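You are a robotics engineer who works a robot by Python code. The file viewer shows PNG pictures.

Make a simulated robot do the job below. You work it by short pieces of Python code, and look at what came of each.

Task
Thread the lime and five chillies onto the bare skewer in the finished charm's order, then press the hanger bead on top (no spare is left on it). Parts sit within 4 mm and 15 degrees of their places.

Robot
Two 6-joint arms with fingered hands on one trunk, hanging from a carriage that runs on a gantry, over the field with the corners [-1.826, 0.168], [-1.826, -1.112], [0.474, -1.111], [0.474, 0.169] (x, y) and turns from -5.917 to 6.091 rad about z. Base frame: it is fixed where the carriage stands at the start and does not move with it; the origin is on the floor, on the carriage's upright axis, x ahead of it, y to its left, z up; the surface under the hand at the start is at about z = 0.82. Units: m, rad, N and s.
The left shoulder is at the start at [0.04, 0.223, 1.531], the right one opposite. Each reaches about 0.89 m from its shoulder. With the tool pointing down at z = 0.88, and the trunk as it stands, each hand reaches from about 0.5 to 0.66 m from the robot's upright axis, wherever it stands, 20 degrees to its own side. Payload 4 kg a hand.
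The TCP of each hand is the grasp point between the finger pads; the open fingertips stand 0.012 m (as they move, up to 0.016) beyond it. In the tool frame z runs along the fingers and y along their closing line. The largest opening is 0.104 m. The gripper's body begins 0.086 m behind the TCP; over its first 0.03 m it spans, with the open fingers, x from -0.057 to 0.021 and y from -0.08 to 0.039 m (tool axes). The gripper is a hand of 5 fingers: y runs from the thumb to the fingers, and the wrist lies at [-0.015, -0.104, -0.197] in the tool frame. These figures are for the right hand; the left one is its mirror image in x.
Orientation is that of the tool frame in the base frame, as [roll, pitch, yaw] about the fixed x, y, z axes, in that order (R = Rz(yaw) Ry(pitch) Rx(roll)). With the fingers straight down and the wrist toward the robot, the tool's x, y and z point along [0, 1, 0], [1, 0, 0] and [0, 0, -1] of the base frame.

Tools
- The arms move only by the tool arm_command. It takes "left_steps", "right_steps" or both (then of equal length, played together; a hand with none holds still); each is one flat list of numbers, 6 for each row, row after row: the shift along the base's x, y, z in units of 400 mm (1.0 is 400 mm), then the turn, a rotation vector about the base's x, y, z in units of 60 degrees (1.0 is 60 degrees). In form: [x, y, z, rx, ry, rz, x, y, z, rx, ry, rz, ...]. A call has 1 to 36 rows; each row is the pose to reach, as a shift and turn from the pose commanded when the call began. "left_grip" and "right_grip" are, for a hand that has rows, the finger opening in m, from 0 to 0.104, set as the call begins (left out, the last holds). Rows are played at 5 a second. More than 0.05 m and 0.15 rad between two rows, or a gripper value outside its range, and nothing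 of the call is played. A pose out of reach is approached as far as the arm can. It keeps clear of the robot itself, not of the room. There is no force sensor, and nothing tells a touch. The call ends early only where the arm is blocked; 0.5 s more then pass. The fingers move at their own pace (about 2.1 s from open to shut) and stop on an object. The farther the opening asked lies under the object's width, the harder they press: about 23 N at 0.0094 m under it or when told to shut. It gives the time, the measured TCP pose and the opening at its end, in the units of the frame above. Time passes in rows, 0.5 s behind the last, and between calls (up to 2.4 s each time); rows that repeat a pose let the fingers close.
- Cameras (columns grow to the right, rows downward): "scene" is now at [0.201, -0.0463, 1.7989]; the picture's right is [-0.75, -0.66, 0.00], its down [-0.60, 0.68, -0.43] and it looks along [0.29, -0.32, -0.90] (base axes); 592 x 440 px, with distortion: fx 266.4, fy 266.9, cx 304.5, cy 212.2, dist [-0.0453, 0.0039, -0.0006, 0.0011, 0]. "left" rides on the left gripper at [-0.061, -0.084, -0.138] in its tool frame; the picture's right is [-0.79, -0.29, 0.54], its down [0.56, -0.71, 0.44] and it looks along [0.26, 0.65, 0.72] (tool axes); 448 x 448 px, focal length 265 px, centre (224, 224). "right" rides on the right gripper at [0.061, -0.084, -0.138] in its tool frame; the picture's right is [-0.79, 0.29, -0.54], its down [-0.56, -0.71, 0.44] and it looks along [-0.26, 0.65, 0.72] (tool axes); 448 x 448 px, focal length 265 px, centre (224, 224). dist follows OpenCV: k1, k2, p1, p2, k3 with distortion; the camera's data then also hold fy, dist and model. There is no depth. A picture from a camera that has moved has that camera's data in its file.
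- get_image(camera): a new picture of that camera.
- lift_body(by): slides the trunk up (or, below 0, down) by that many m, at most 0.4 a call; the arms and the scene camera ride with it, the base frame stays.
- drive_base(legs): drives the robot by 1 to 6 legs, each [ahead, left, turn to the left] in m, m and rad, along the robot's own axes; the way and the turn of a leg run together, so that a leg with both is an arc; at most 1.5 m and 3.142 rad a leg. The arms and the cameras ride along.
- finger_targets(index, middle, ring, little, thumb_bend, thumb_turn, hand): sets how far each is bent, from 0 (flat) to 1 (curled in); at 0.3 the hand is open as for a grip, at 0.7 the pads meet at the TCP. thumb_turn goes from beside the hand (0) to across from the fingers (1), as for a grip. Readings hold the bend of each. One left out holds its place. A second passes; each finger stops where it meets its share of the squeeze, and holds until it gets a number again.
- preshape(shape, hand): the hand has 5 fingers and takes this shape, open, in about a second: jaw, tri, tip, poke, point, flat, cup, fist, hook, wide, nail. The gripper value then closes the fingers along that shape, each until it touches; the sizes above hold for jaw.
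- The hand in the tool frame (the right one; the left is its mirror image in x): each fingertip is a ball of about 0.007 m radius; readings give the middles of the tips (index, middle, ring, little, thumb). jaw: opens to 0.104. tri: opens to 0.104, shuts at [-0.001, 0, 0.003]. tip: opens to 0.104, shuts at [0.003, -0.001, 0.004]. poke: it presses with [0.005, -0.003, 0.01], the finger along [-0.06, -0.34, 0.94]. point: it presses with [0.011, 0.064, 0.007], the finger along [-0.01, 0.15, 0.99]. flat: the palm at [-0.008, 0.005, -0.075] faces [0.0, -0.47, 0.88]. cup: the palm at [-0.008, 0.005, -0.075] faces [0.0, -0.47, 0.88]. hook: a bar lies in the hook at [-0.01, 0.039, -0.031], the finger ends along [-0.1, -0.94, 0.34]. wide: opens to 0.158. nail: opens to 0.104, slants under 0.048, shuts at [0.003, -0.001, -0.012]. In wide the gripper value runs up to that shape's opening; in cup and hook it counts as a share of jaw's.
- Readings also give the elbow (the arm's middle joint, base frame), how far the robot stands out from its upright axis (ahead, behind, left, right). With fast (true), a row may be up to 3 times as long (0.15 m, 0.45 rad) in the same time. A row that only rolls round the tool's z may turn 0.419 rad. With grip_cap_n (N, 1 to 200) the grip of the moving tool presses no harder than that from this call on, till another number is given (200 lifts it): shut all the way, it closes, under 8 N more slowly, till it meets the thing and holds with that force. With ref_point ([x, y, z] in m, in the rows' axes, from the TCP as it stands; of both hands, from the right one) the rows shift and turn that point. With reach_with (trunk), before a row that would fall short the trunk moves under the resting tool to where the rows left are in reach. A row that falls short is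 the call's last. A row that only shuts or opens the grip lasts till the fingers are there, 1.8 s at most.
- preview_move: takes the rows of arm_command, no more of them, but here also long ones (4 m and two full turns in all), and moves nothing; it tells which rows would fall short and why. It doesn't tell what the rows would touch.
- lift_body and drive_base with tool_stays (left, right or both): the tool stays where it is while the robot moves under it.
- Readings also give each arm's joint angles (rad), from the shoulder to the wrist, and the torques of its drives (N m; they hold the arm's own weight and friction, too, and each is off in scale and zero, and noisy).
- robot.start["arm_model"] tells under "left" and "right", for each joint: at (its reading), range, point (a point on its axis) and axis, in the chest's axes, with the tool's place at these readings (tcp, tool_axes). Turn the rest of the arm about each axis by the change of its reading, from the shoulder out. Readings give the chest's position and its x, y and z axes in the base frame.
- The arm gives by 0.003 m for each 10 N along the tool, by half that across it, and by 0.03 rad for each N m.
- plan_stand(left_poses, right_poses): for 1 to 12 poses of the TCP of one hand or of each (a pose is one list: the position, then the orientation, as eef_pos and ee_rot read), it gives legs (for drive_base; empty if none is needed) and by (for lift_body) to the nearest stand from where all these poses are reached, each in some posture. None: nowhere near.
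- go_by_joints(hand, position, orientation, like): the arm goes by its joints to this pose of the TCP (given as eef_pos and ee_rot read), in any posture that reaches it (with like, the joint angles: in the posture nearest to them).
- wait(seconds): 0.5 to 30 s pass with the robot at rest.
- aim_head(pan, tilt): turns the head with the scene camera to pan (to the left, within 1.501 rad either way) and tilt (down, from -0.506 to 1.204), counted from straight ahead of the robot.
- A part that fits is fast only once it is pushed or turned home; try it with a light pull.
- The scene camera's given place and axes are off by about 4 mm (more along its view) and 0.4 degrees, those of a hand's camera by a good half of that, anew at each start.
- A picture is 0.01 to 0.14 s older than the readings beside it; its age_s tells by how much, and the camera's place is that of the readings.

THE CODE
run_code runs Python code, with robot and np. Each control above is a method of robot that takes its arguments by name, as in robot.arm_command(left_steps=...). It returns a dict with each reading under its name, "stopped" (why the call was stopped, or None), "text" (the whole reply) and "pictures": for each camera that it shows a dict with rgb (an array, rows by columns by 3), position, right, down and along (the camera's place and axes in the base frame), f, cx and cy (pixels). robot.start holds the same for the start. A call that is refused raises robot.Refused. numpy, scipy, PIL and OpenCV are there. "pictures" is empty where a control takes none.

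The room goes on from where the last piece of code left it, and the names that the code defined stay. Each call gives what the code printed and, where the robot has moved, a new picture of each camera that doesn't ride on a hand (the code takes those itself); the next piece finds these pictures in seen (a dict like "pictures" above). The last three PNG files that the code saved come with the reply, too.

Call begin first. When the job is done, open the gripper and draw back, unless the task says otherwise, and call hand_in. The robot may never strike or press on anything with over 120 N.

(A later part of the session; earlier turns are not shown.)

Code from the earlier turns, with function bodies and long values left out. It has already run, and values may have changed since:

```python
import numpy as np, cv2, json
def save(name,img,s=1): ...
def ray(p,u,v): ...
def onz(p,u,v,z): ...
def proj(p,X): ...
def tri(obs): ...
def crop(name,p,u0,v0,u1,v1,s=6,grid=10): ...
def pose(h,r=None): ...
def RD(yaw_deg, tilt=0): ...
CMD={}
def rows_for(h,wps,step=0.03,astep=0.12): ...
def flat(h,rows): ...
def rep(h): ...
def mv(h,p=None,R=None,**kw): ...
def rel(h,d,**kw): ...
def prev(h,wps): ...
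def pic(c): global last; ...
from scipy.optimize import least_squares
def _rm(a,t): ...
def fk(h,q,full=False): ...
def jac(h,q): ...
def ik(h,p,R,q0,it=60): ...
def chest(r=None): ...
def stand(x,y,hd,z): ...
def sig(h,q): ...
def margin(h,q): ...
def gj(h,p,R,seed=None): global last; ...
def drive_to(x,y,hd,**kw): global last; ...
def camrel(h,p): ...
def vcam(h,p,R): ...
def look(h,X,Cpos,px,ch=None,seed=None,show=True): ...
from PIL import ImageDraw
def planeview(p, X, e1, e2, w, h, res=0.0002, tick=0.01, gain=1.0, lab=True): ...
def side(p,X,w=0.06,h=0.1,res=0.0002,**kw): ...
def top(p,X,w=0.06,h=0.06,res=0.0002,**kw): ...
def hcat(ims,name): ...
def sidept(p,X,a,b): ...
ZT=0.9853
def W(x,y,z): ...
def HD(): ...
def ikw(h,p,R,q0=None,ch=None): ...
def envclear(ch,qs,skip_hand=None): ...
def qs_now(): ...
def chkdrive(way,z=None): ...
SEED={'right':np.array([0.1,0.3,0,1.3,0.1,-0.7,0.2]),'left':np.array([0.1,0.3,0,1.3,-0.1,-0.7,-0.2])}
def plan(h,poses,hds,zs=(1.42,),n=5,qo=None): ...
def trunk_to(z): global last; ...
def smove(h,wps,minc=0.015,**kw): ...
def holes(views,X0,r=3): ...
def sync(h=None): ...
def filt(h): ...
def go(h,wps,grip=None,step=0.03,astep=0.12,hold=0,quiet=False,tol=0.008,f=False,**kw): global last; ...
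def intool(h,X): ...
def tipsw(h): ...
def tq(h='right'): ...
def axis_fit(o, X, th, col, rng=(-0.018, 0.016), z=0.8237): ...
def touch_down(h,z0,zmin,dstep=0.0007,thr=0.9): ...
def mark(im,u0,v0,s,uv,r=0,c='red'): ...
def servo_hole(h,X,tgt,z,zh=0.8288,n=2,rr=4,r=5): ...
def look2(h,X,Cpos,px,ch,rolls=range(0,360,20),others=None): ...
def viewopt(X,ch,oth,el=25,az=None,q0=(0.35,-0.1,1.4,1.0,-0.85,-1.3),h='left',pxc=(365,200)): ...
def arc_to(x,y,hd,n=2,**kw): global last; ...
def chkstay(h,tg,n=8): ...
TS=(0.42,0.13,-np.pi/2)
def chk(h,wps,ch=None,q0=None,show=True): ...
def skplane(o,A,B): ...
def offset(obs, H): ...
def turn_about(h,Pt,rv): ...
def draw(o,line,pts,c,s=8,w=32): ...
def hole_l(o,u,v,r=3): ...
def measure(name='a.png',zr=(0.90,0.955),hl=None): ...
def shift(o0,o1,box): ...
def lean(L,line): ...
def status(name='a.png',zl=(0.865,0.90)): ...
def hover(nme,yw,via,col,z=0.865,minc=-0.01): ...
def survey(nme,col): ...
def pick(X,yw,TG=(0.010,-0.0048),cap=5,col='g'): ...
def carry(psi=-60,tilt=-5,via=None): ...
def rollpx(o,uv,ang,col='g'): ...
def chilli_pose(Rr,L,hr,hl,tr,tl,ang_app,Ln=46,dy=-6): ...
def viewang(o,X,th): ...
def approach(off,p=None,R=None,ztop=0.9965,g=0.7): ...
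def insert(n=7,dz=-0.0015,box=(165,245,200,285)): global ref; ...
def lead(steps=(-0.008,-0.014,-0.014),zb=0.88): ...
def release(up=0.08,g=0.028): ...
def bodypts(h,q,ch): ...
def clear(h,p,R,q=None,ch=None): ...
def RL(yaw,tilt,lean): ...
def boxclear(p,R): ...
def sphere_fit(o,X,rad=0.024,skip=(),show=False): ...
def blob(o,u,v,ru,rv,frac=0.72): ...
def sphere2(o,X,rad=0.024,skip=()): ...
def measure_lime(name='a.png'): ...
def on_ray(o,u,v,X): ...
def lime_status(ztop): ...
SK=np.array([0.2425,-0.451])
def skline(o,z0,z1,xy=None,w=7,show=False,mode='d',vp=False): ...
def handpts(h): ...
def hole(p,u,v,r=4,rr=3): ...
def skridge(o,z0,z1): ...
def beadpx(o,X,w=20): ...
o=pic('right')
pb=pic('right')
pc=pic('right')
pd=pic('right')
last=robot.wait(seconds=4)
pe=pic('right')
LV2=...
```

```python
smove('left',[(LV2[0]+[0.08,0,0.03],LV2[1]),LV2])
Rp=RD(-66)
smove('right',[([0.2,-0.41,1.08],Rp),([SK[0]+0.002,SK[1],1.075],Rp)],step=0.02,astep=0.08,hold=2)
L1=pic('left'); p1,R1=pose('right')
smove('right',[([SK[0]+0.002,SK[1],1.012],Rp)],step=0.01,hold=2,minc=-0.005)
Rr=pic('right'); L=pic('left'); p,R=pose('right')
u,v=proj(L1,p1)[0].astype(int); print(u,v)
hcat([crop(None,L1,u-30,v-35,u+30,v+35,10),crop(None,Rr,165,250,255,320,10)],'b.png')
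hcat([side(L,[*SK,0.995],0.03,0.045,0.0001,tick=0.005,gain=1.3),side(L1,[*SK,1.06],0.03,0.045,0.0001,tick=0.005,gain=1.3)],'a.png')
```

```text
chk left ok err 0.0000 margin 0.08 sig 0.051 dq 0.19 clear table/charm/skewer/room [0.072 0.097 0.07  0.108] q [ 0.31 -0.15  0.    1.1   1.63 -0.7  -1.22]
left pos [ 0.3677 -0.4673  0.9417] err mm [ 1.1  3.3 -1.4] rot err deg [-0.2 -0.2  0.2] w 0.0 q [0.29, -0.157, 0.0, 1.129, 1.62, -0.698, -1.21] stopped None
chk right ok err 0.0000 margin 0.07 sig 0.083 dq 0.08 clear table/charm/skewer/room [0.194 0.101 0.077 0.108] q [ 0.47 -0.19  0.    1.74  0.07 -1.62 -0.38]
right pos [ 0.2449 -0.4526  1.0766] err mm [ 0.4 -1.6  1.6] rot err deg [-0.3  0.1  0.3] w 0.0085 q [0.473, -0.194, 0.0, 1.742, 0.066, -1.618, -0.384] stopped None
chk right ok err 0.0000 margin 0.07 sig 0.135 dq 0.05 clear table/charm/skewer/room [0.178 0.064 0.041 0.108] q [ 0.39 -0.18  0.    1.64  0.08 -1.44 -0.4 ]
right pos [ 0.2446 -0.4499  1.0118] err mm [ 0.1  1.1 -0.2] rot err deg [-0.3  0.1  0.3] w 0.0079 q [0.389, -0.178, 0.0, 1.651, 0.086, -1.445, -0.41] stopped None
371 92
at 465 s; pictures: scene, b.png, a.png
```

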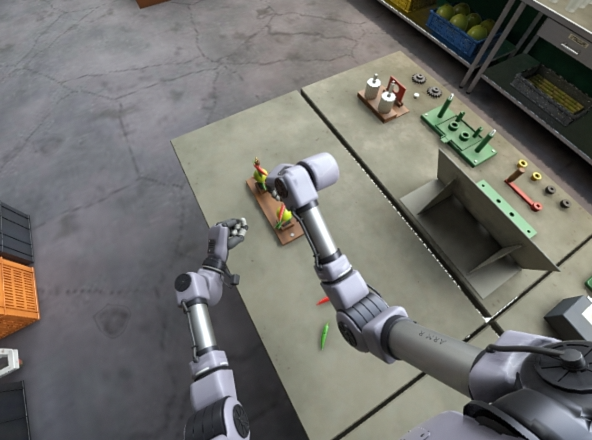

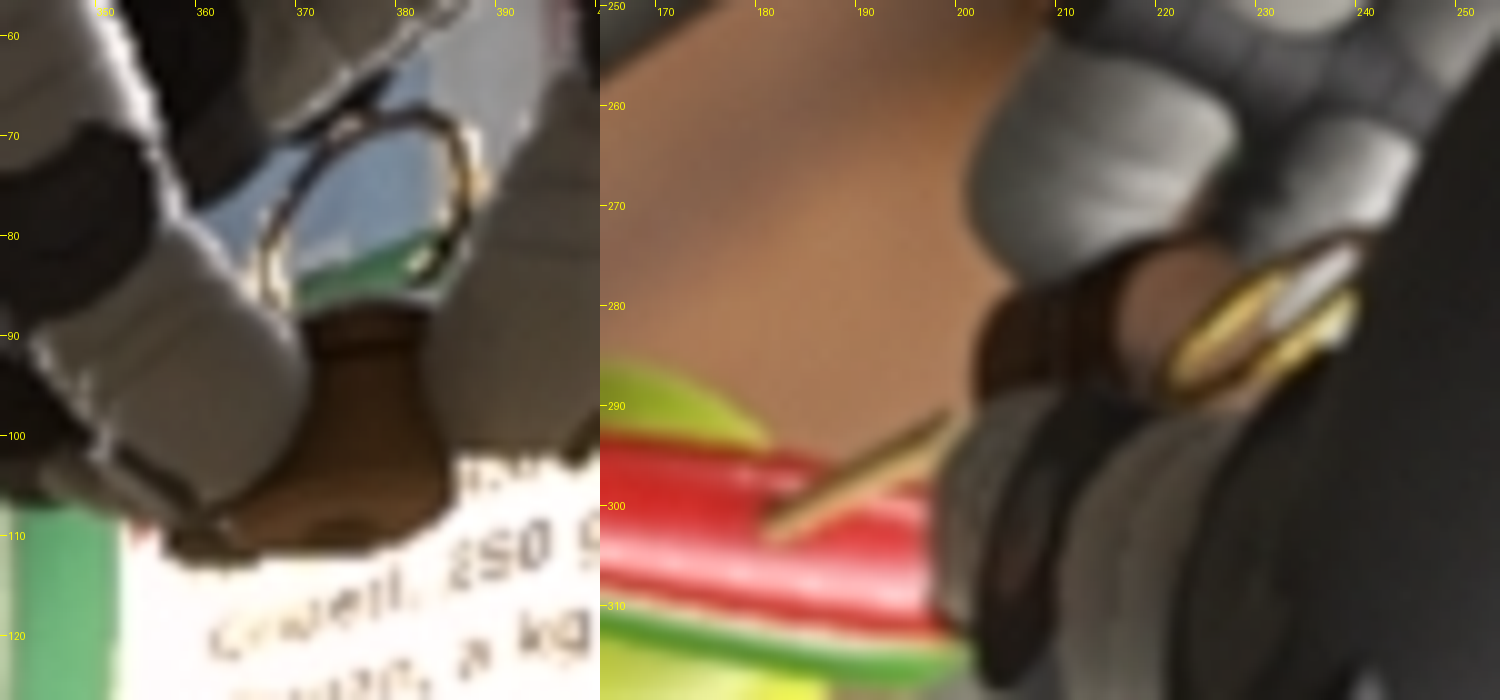

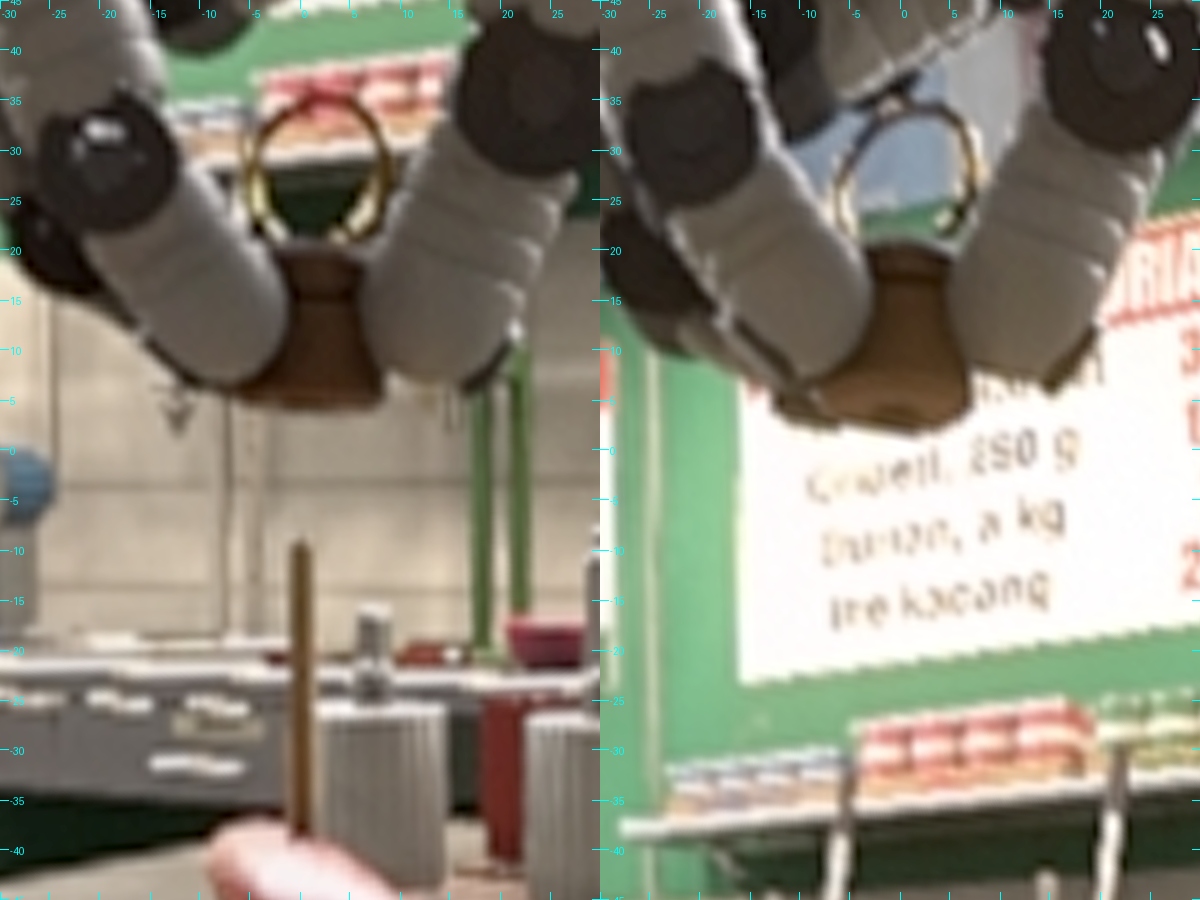

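```python
def bead_wire(B,n,yaw):
    n=n/np.linalg.norm(n); e1=np.cross(n,[np.cos(yaw),np.sin(yaw),0]); e1/=np.linalg.norm(e1); e2=np.cross(n,e1); t=np.linspace(0,2*np.pi,240)[:,None]
    circ=lambda r,h:B+n*h+r*(np.cos(t)*e1+np.sin(t)*e2)
    return dict(bot=circ(0.0076,0.0006),top=circ(0.0076,0.0145),face=circ(0.0062,0.016),ring=B+n*0.0235+0.0078*(np.cos(t)*e1+np.sin(t)*n))
def overlay(o,Wd,box,s,line=None):
    im=crop(None,o,*box,s); d=ImageDraw.Draw(im)
    for k,c in zip(Wd,('cyan','cyan','white','magenta')):
        for q_ in (proj(o,Wd[k][::3])-box[:2]+.5)*s: d.ellipse([q_[0]-1,q_[1]-1,q_[0]+1,q_[1]+1],fill=c)
    if line is not None:
        for k in np.arange(-1,5,0.05):
            q_=(line[0]+(line[1]-line[0])*k-box[:2]+.5)*s; d.ellipse([q_[0]-1,q_[1]-1,q_[0]+1,q_[1]+1],fill='blue')
    return im
Xs=np.array([*SK,0.995])
def sp(a,b): return sidept(L,Xs,a,b)[1:]
ringR=np.array([(222,287.5),(224,283.5),(228,279.8),(232,276.8),(236,274),(240,272.8),(238.5,279.5),(235,283.2),(231.5,286.2),(226,289)])
botR=np.array([(202,287),(202.2,284),(203.5,280.6),(205.5,278.6)]); topR=np.array([(219,273.6),(222,273),(225,273.4)])
ringL=np.array([sp(-5,27.5),sp(8.8,28),sp(2,35.3),sp(-3,33.3),sp(6.8,33.3),sp(-3.5,22.5),sp(6.8,23)])
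def res(v):
    n=np.array([v[3],v[4],1]); Wd=bead_wire(v[:3],n,v[5]); Rs=dict(Rr); Rs['position']=Rr['position']+[0,0,v[6]]
    dist=lambda o,k,P_:np.linalg.norm(proj(o,Wd[k])[None]-P_[:,None],axis=2).min(1)
    bl=np.array(sp(0.9,4.5)); hL=proj(L,v[:3])[0]-bl
    return np.r_[dist(Rs,'ring',ringR),dist(Rs,'bot',botR),dist(Rs,'top',topR),dist(L,'ring',ringL),2*hL,v[6]/0.004]
B0=tri([(Rr,213,287),(L,*sp(0.9,4.5))])[0]
fit=min((least_squares(res,np.r_[B0,0,0,y_,0],x_scale=[.001,.001,.001,.03,.03,.1,.001],diff_step=None,loss='soft_l1') for y_ in (0.0,0.2,-0.2)),key=lambda f:f.cost); v=fit.x
print(B0,v,np.degrees(v[3:6]),np.round(fit.fun,1))
Rs=dict(Rr); Rs['position']=Rr['position']+[0,0,v[6]]
def skR(o,M):
    im=o['rgb'].astype(np.float32); g=im[...,1]/(im[...,0]+1); VP=proj(o,o['position']+[0,0,-1])[0]
    M=np.array(M,float); a=(M-VP)/np.linalg.norm(M-VP); n=np.array([-a[1],a[0]]); t=np.arange(-7,7.01,0.1)
    P_=M+np.arange(-2,2.1,0.5)[:,None,None]*a+t[None,:,None]*n
    v=cv2.remap(g,P_[...,0].astype(np.float32),P_[...,1].astype(np.float32),cv2.INTER_CUBIC).mean(0)
    k=np.argmax(np.where(np.abs(t)<2.2,v,-999)); lo=v[max(k-40,0):k].min(); hi=v[k:k+40].min(); i=j=k
    while v[i]>(v[k]+lo)/2: i-=1
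    while v[j]>(v[k]+hi)/2: j+=1
    M=M+n*(t[i]+t[j])/2; a=(M-VP)/np.linalg.norm(M-VP); print('   M',np.round(M,2),'width',round(t[j]-t[i],1)); return M-a*6,M+a*6
lr=skR(Rr,(185,299.8)); ll=(np.array(sp(0.1,-30)),np.array(sp(0.2,-12)))
bR=proj(Rs,v[:3])[0]; bL=proj(L,v[:3])[0]; print(bR,bL,'off',offset([(Rr,lr,bR),(L,ll,bL)],v[:3])*1000)
Wd=bead_wire(v[:3],np.array([v[3],v[4],1]),v[5]); u_,v_=bL.astype(int)
hcat([overlay(Rs,Wd,(172,255,252,315),12,lr),overlay(L,Wd,(u_-35,v_-45,u_+35,v_+35),10,ll)],'a.png')
```

```text
[ 0.2416 -0.451   0.9997] [ 0.2415 -0.4506  0.9995 -0.0665  0.003   0.098   0.0023] [-3.8121  0.1744  5.6145] [ 0.1  0.5  0.2  0.1  0.2  0.1  0.   0.1  0.2  0.3  0.5  0.2  0.3  0.4  0.5  0.3  0.   0.2  0.1  0.1  0.5  0.3  0.2  0.1 -0.1 -0.   0.6]
   M [185.42 300.6 ] width 3.6
[210.6668 289.0966] [373.4094 191.4414] off [-0.9842  0.0569]
at 465 s; pictures: a.png
```

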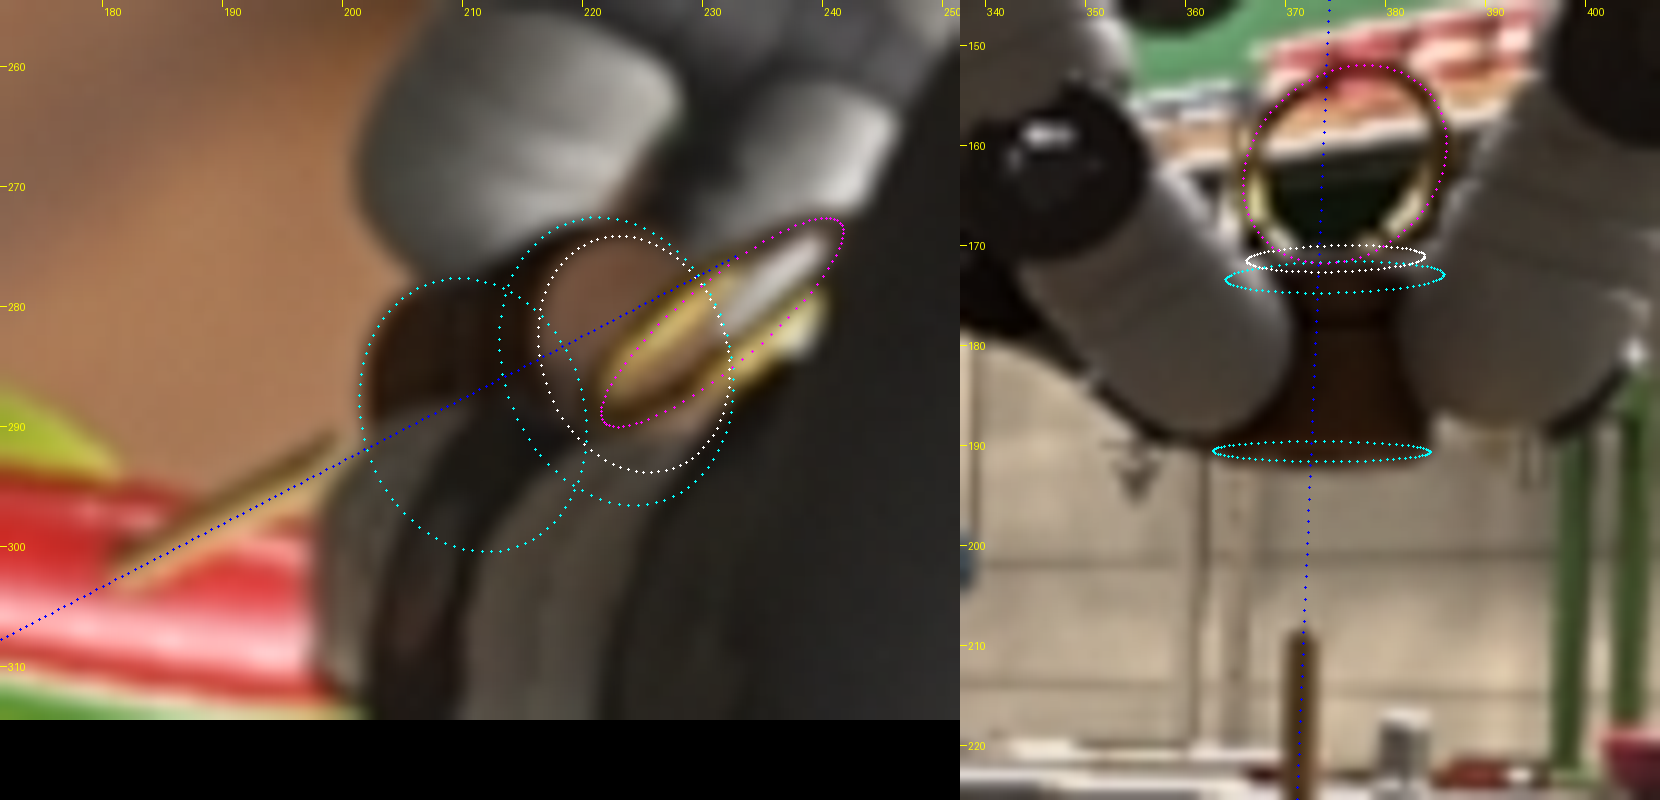

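```python
def match(a,b,box,guess=(0,0),r=8,K=5):
    u0,v0,u1,v1=box; g=lambda o:np.sqrt(o['rgb'].astype(np.float32))
    T=cv2.resize(g(a)[v0:v1,u0:u1],None,fx=K,fy=K,interpolation=cv2.INTER_CUBIC); du,dv=int(round(guess[0])),int(round(guess[1]))
    I=cv2.resize(g(b)[v0+dv-r:v1+dv+r,u0+du-r:u1+du+r],None,fx=K,fy=K,interpolation=cv2.INTER_CUBIC)
    s=cv2.matchTemplate(I,T,cv2.TM_CCOEFF_NORMED); j,i=np.unravel_index(s.argmax(),s.shape)
    return np.array([du+i/K-r,dv+j/K-r]),round(float(s.max()),2)
BR=dict(R=Rr,L=L,bR=bR,bL=bL,p=pose('right')[0],B=v[:3].copy(),ll=ll,M=np.array([185.4,300.6]),Mw=on_ray(Rr,185.4,300.6,np.array([*SK,0.963])))
def measure_bead(name='a.png',sk=True):
    Rr=pic('right'); L=pic('left'); p=pose('right')[0]
    dR,sR=match(BR['R'],Rr,(212,272,240,290),r=4)
    g=proj(L,BR['B']+[0,0,p[2]-BR['p'][2]])[0]-BR['bL']
    dL,sL=match(BR['L'],L,(362,177,388,195),g,r=7); dS,sS=match(BR['L'],L,(360,232,385,256),r=5)
    bR=BR['bR']+dR; bL=BR['bL']+dL; ll=(BR['ll'][0]+dS,BR['ll'][1]+dS)
    gap=(208.5+dS[1]-bL[1])/1.26
    if sk:
        lr=skR(Rr,proj(Rr,BR['Mw'])[0]); off=offset([(Rr,lr,bR),(L,ll,bL)],BR['B']+p-BR['p'])
    else: lr=None; off=np.zeros(2)
    print('tcp',p,'dR',dR,sR,'dL',dL,sL,'dS',dS,'gap mm %.1f'%gap,'off',np.round(off*1000,2),'tq',tq()[[0,2,4]],'w',last['right_width'])
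    if name:
        a=draw(Rr,lr,[bR],bR+[-5,0],10,36) if sk else crop(None,Rr,170,250,245,325,10)
        hcat([a,draw(L,ll,[bL],np.array([373,205]),10,40)],name)
    return off,gap
p,R=turn_about('right',v[:3],np.array([0,np.radians(2.8),0]))
prev('right',[(p,R),(p-[0,0,0.03],R)])
mv('right',p+[0.001,0,-0.004],R,astep=0.03,hold=2)
off,gap=measure_bead()
```

```text
every row is in reach
right fingertips at the last pose, as now bent (base frame): [[0.254, -0.456, 0.98], [0.239, -0.464, 0.98], [0.222, -0.459, 1.05], [0.206, -0.463, 1.055], [0.239, -0.44, 0.98]]
right pos [ 0.2464 -0.45    1.0087] err mm [0.3 1.  0.9] rot err deg [-0.3  0.1  0.1] w 0.0079 q [0.389, -0.209, 0.0, 1.63, 0.014, -1.428, -0.431] stopped None
   M [187.48 299.3 ] width 3.0
tcp [ 0.2464 -0.45    1.0087] dR [0. 0.] 0.99 dL [-2.   5.2] 0.97 dS [0. 0.] gap mm 9.4 off [ 0.32 -0.61] tq [14.09  7.44  0.77] w 0.0079
at 466 s; pictures: scene, a.png
```

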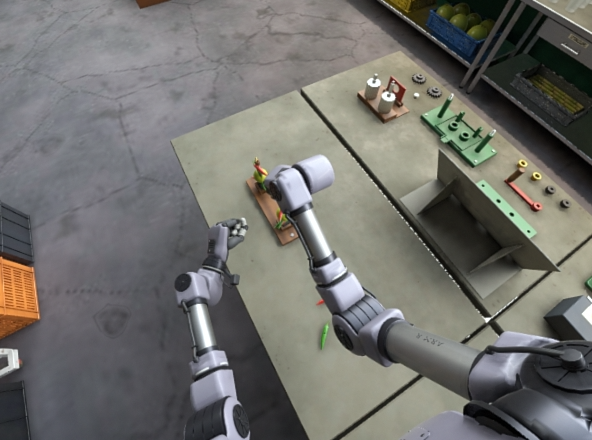

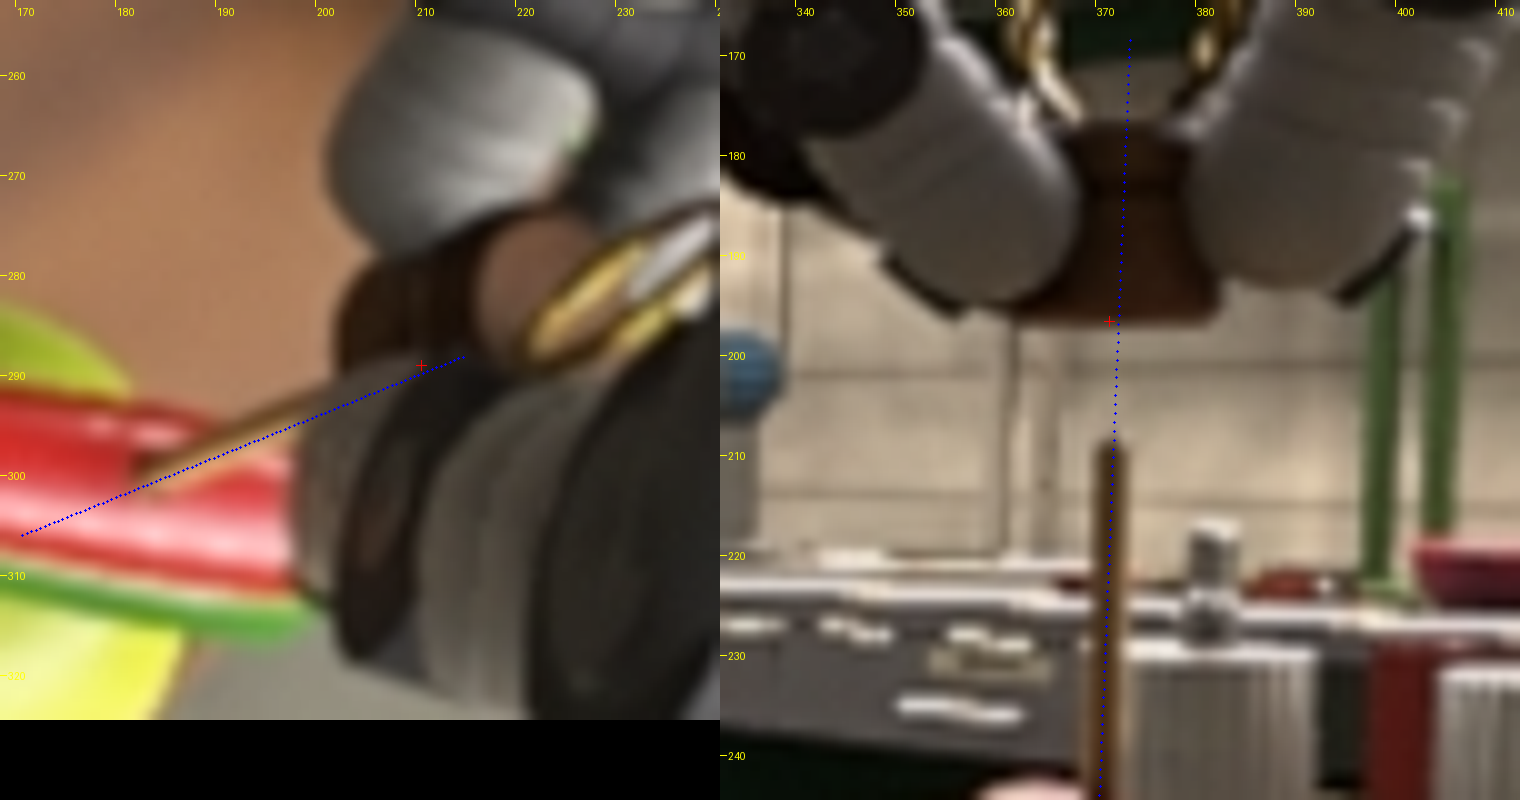

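```python
import inspect
print(measure_bead('a.png'))
print(pose('right'), CMD['right'])
print(tq())
```

```text
   M [187.48 299.3 ] width 3.0
tcp [ 0.2464 -0.45    1.0087] dR [0. 0.] 0.99 dL [-2.   5.2] 0.97 dS [0. 0.] gap mm 9.4 off [ 0.32 -0.61] tq [14.09  7.44  0.77] w 0.0079
(array([ 0.0003, -0.0006]), np.float64(9.411607927691467))
(array([ 0.2464, -0.45  ,  1.0087]), Rotation.from_matrix(array([[ 0.9116,  0.4079, -0.0502],
                            [ 0.4082, -0.9129, -0.0054],
                            [-0.048 , -0.0156, -0.9987]]))) (array([ 0.2461, -0.451 ,  1.0078]), Rotation.from_matrix(array([[ 0.9125,  0.4063, -0.0488],
                            [ 0.4067, -0.9135,  0.    ],
                            [-0.0446, -0.0199, -0.9988]])))
[14.09 -3.3   7.44 -0.61  0.77  0.13]
at 466 s; pictures: a.png
```

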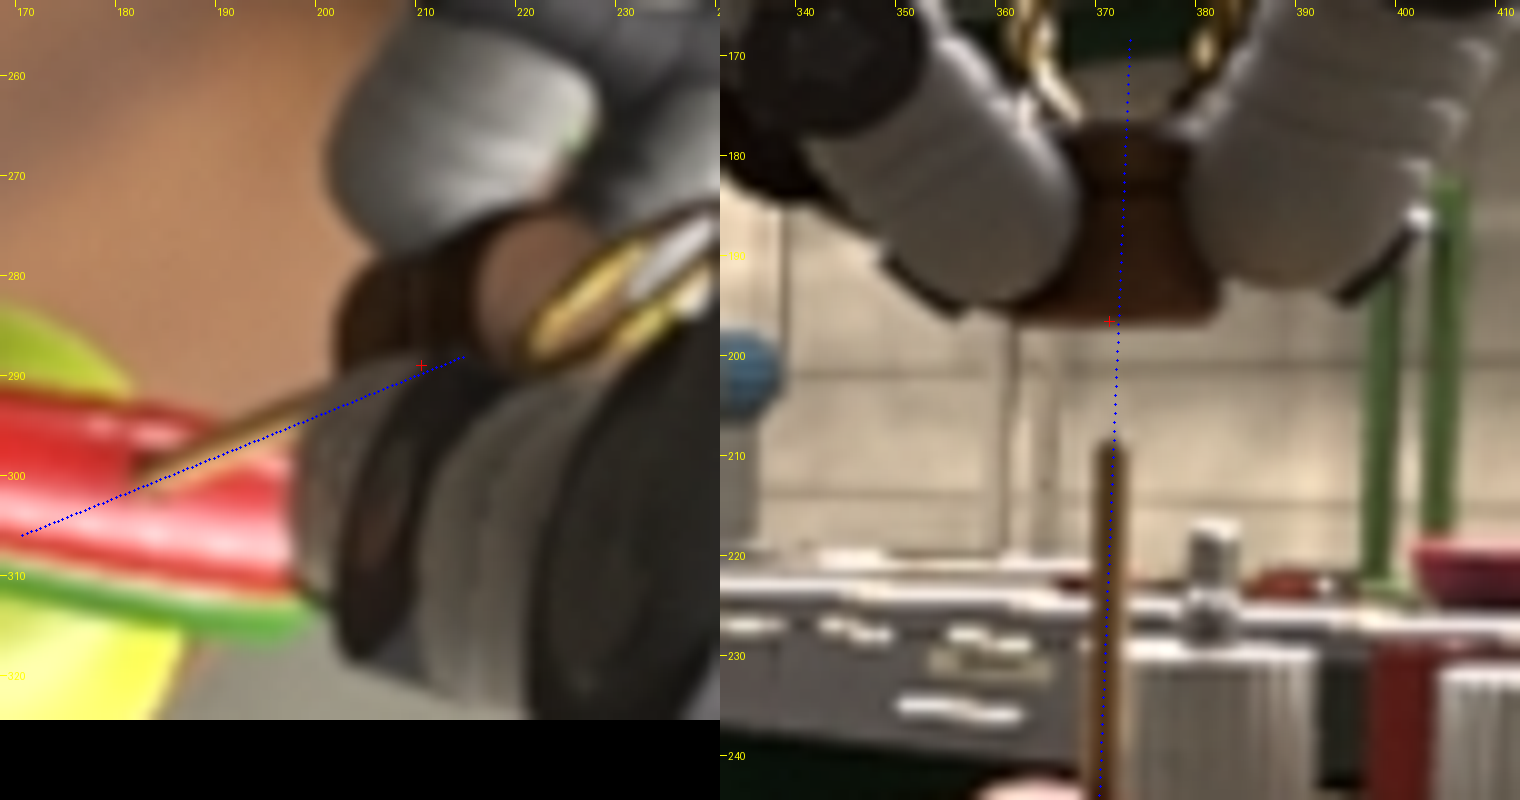

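```python
Rr=pic('right'); L=pic('left')
for P in (Rr,L):
    print(P['position'],P['right'],P['down'],P['along'])
print(BR['B'],BR['p'],BR['Mw'])
```

```text
[ 0.2747 -0.3491  1.1435] [-0.5735 -0.5824  0.5761] [-0.8192  0.4142 -0.3967] [-0.0076 -0.6994 -0.7147]
[ 0.4497 -0.3213  0.9876] [-0.8755  0.4831 -0.0024] [ 0.0338  0.0564 -0.9978] [-0.4819 -0.8738 -0.0657]
[ 0.2415 -0.4506  0.9995] [ 0.2446 -0.4499  1.0118] [ 0.2428 -0.4494  0.9621]
at 466 s; pictures: none, as the robot has not moved
```

```python
rel('right',[-0.0002,0.0004,-0.004],hold=2,quiet=True)
off,gap=measure_bead('a.png')
```

```text
M [190.22 297.63] width 3.0
tcp [ 0.2456 -0.45    1.0036] dR [0. 0.] 0.99 dL [-1.4 10.6] 0.96 dS [0. 0.] gap mm 5.1 off [-0.01 -0.14] tq [14.76  7.1   0.83] w 0.0079
at 467 s; pictures: scene, a.png
```

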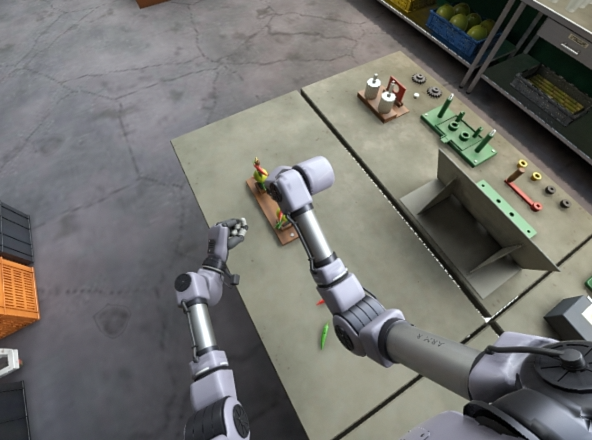

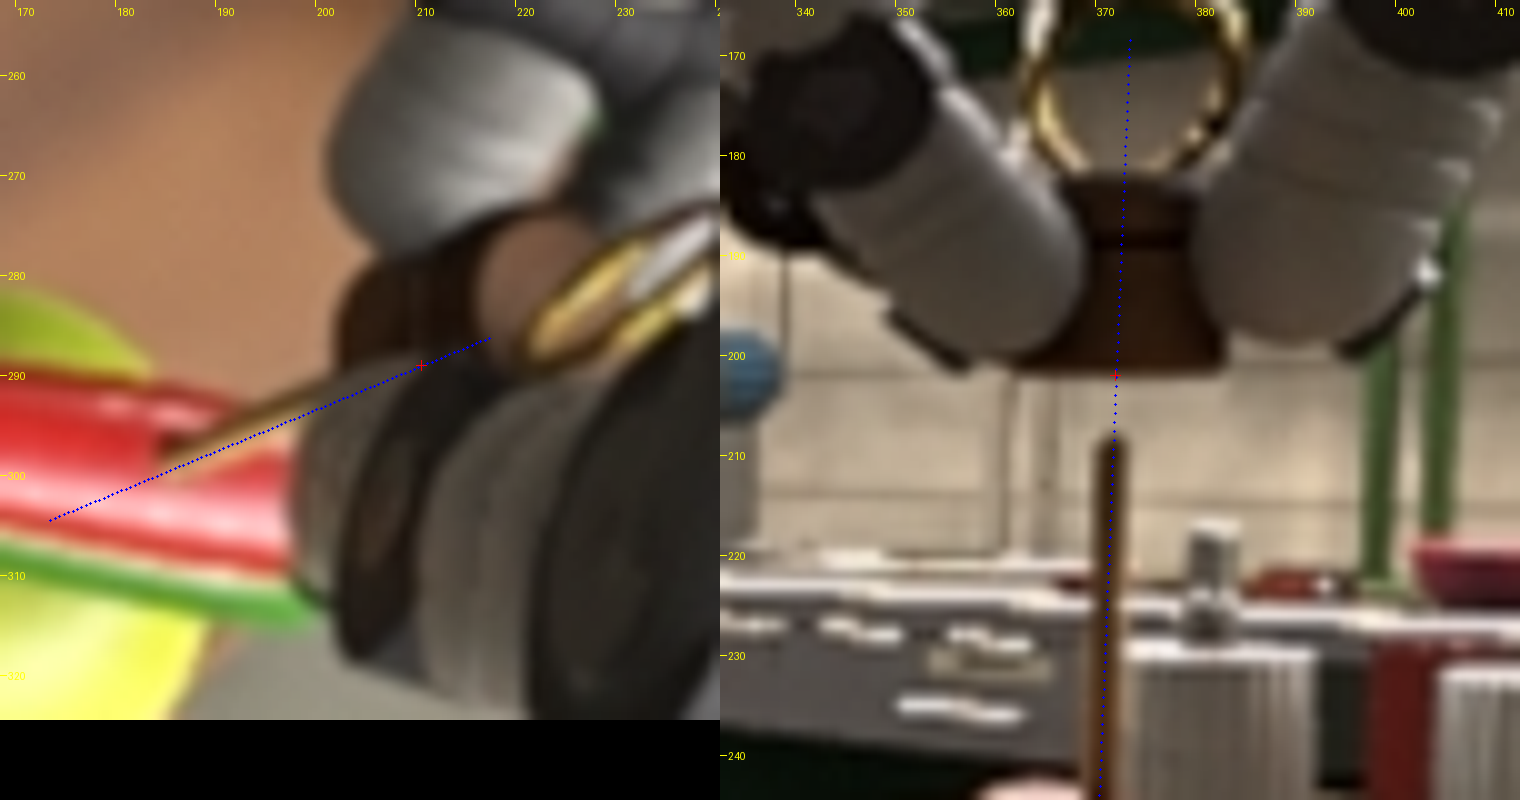

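```python
rel('right',[0,0,-0.0035],hold=2,quiet=True)
off,gap=measure_bead('a.png')
```

```text
M [191.61 297.56] width 3.1
tcp [ 0.2472 -0.4516  1.0015] dR [0. 0.] 0.99 dL [-2.2 13.4] 0.95 dS [0. 0.] gap mm 2.9 off [ 0.24 -0.55] tq [14.38  7.53  0.76] w 0.0079
at 468 s; pictures: scene, a.png
```

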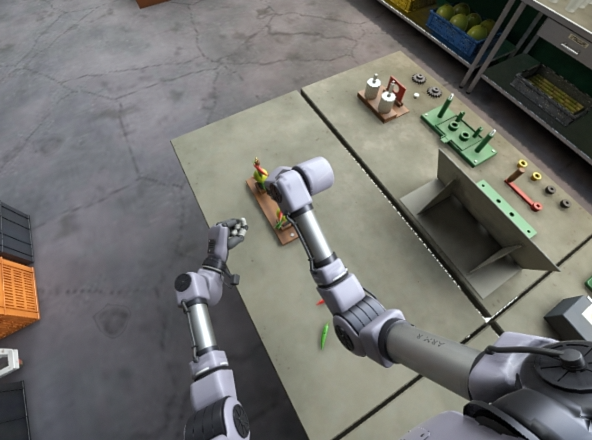

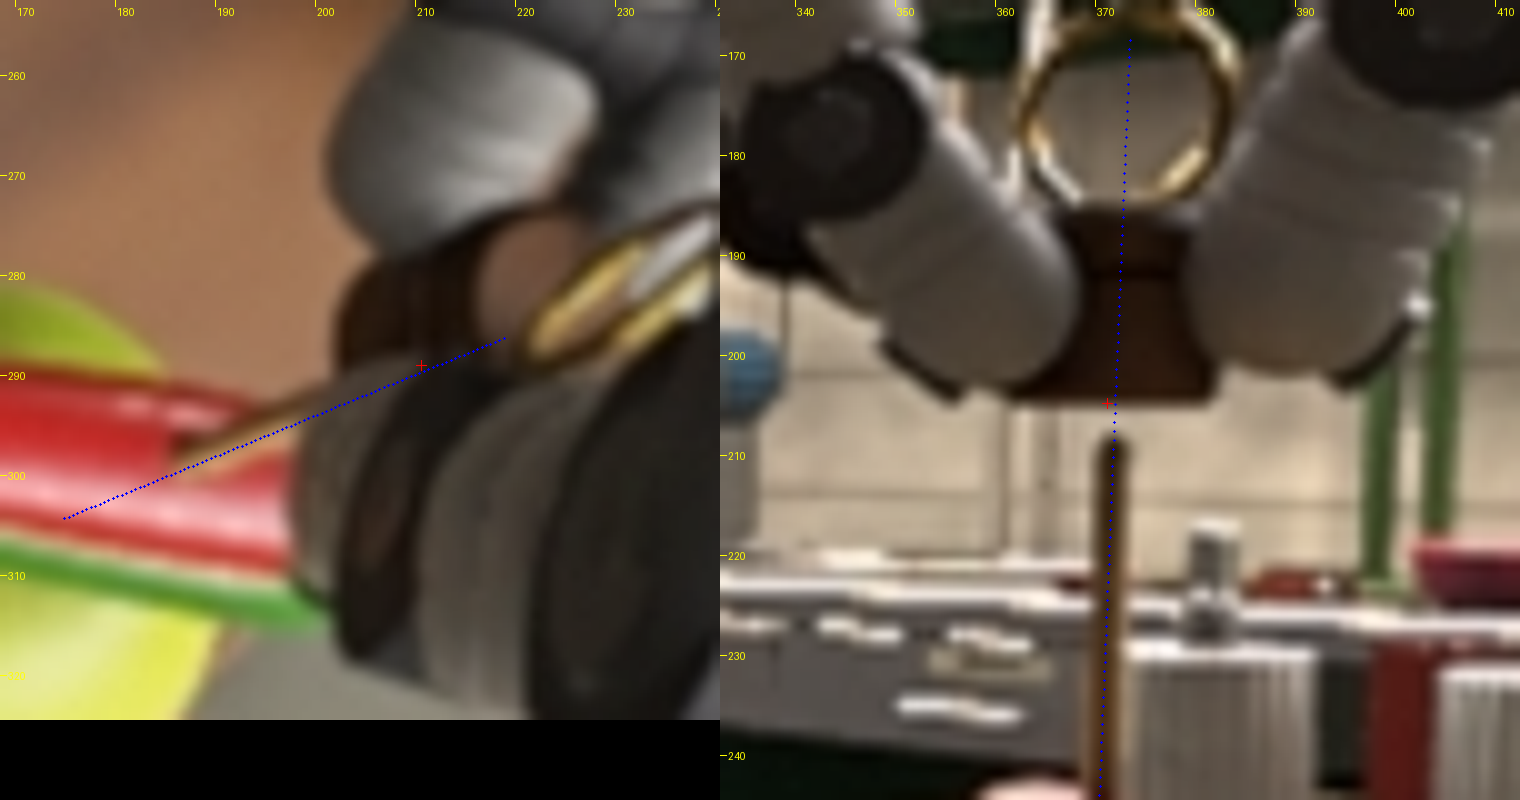

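```python
rel('right',[-0.0001,0.0002,-0.0018],hold=2,quiet=True)
off,gap=measure_bead('a.png')
```

```text
M [191.85 295.82] width 2.7
tcp [ 0.2454 -0.4504  0.9993] dR [-0.6 -0.2] 0.96 dL [-0.8 15.8] 0.91 dS [0. 0.] gap mm 1.0 off [-0.37  0.31] tq [14.27  7.31  0.74] w 0.008
at 468 s; pictures: scene, a.png
```

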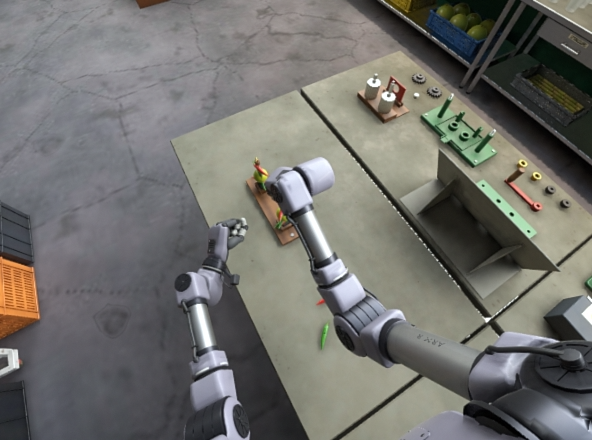

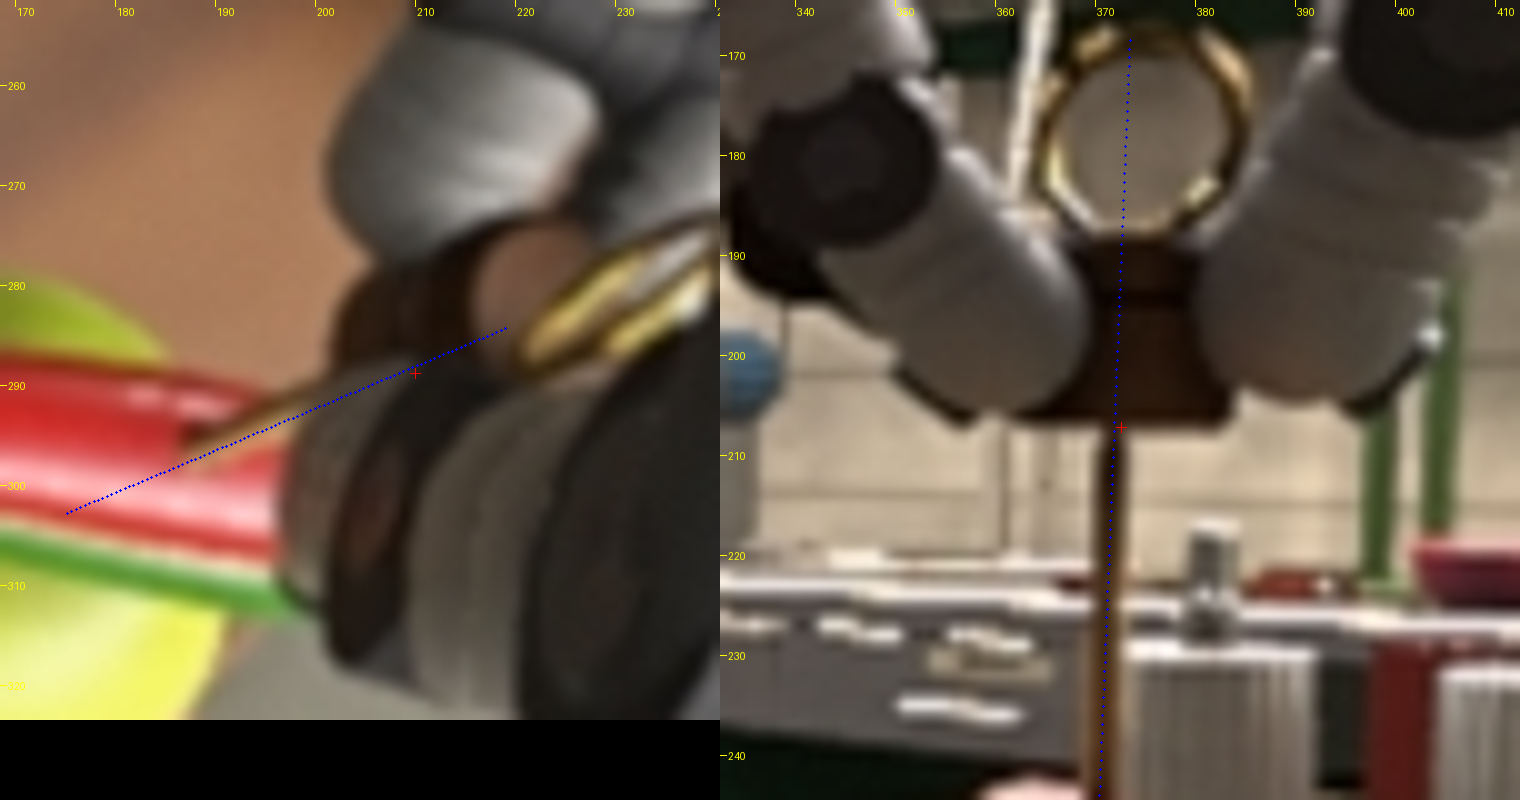

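```python
off,gap=measure_bead(None)
rel('right',[0.0001,-0.0001,-0.0015],hold=2,quiet=True)
off,gap=measure_bead('a.png')
```

```text
M [191.85 295.82] width 2.7
tcp [ 0.2454 -0.4504  0.9993] dR [-0.6 -0.2] 0.96 dL [-0.8 15.8] 0.91 dS [0. 0.] gap mm 1.0 off [-0.37  0.31] tq [14.27  7.31  0.74] w 0.008
   M [194.46 295.4 ] width 2.7
tcp [ 0.2449 -0.4494  0.998 ] dR [-0.6 -0.2] 0.96 dL [-1. 18.] 0.89 dS [ 0.2 -0.2] gap mm -0.9 off [0.12 0.36] tq [13.86  7.04  0.72] w 0.008
at 469 s; pictures: scene, a.png
```

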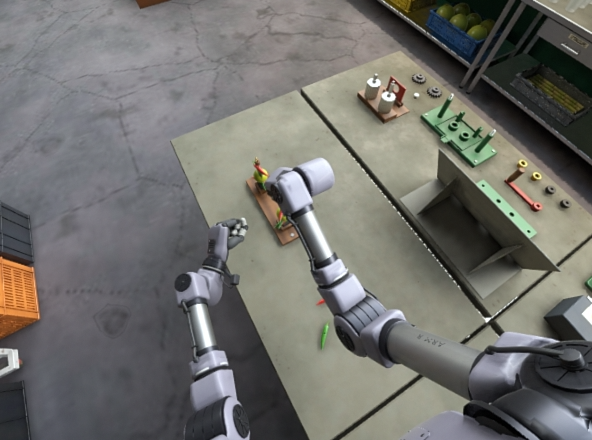

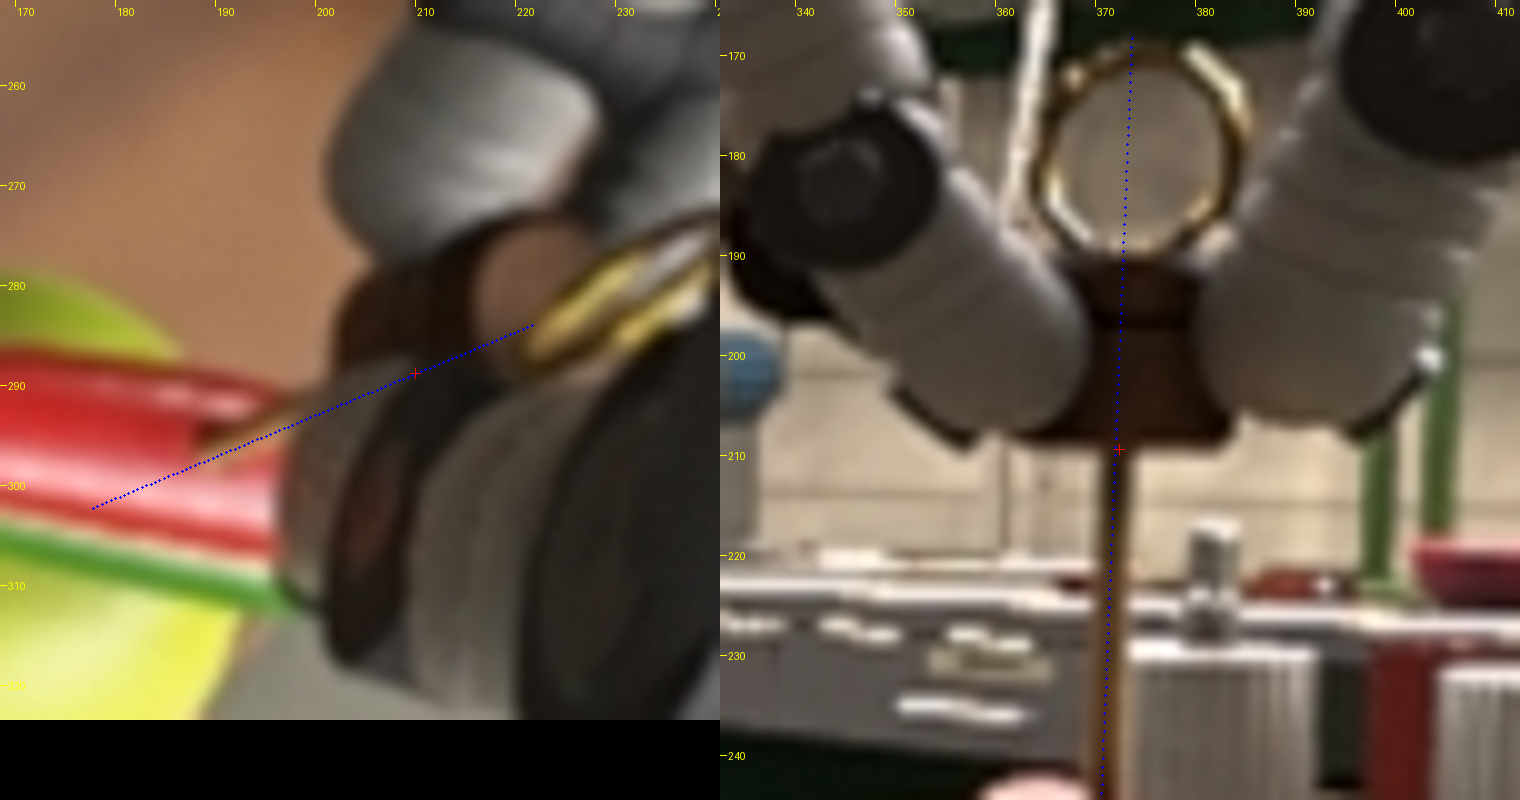

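```python
for k in range(2):
    rel('right',[0,0,-0.0015],hold=2,quiet=True)
    off,gap=measure_bead('a.png',sk=False)
    print(CMD['right'][0])
```

```text
tcp [ 0.2459 -0.4504  0.9951] dR [-0.8 -0.2] 0.94 dL [-1.2 20. ] 0.9 dS [ 0.2 -0.4] gap mm -2.7 off [0. 0.] tq [14.11  7.27  0.85] w 0.008
[ 0.2459 -0.4505  0.9955]
tcp [ 0.2471 -0.4506  0.9939] dR [-0.2 -0.2] 0.98 dL [-2.6 21.8] 0.9 dS [-0.6 -0.4] gap mm -4.1 off [0. 0.] tq [14.53  7.56  0.83] w 0.0076
[ 0.2459 -0.4505  0.994 ]
at 471 s; pictures: scene, a.png
```

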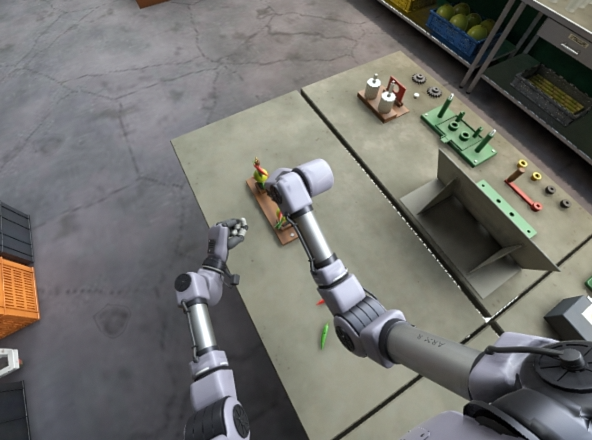

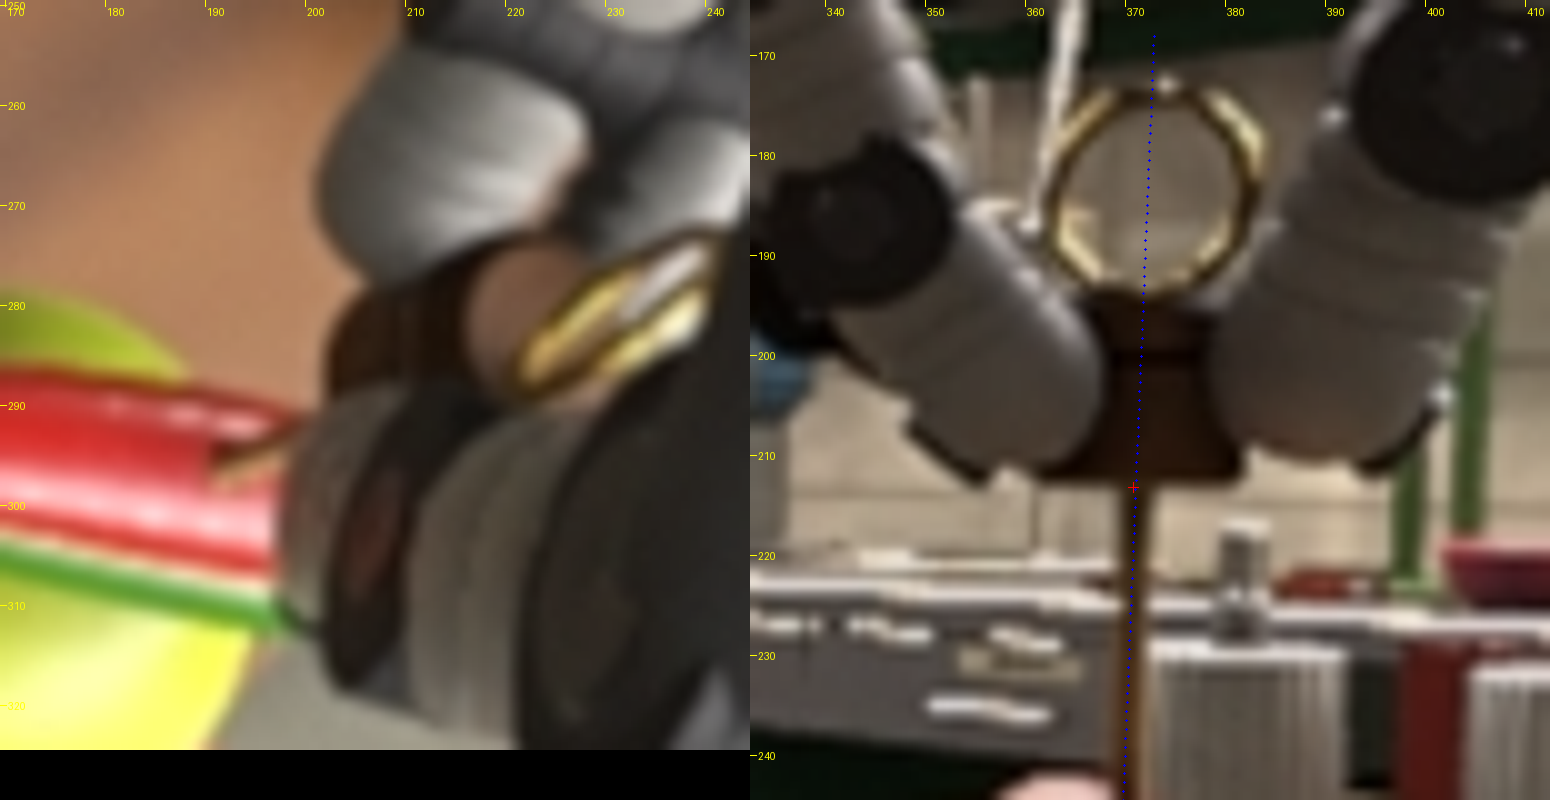

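```python
for k in range(2):
    rel('right',[-0.0001,0.0001,-0.0015],hold=2,quiet=True)
    off,gap=measure_bead('a.png',sk=False)
    print(CMD['right'][0])
    if tq()[2]<5.5: break
```

```text
tcp [ 0.2452 -0.4506  0.9938] dR [-0.2 -0.2] 0.98 dL [-2.2 23. ] 0.89 dS [ 0.  -0.6] gap mm -5.2 off [0. 0.] tq [14.07  7.46  0.81] w 0.0076
[ 0.2458 -0.4504  0.9925]
tcp [ 0.2461 -0.451   0.9917] dR [-0.2 -0.2] 0.98 dL [-2.4 25. ] 0.89 dS [-0.4 -0.4] gap mm -6.6 off [0. 0.] tq [14.92  7.26  0.82] w 0.0076
[ 0.2457 -0.4503  0.991 ]
at 472 s; pictures: scene, a.png
```

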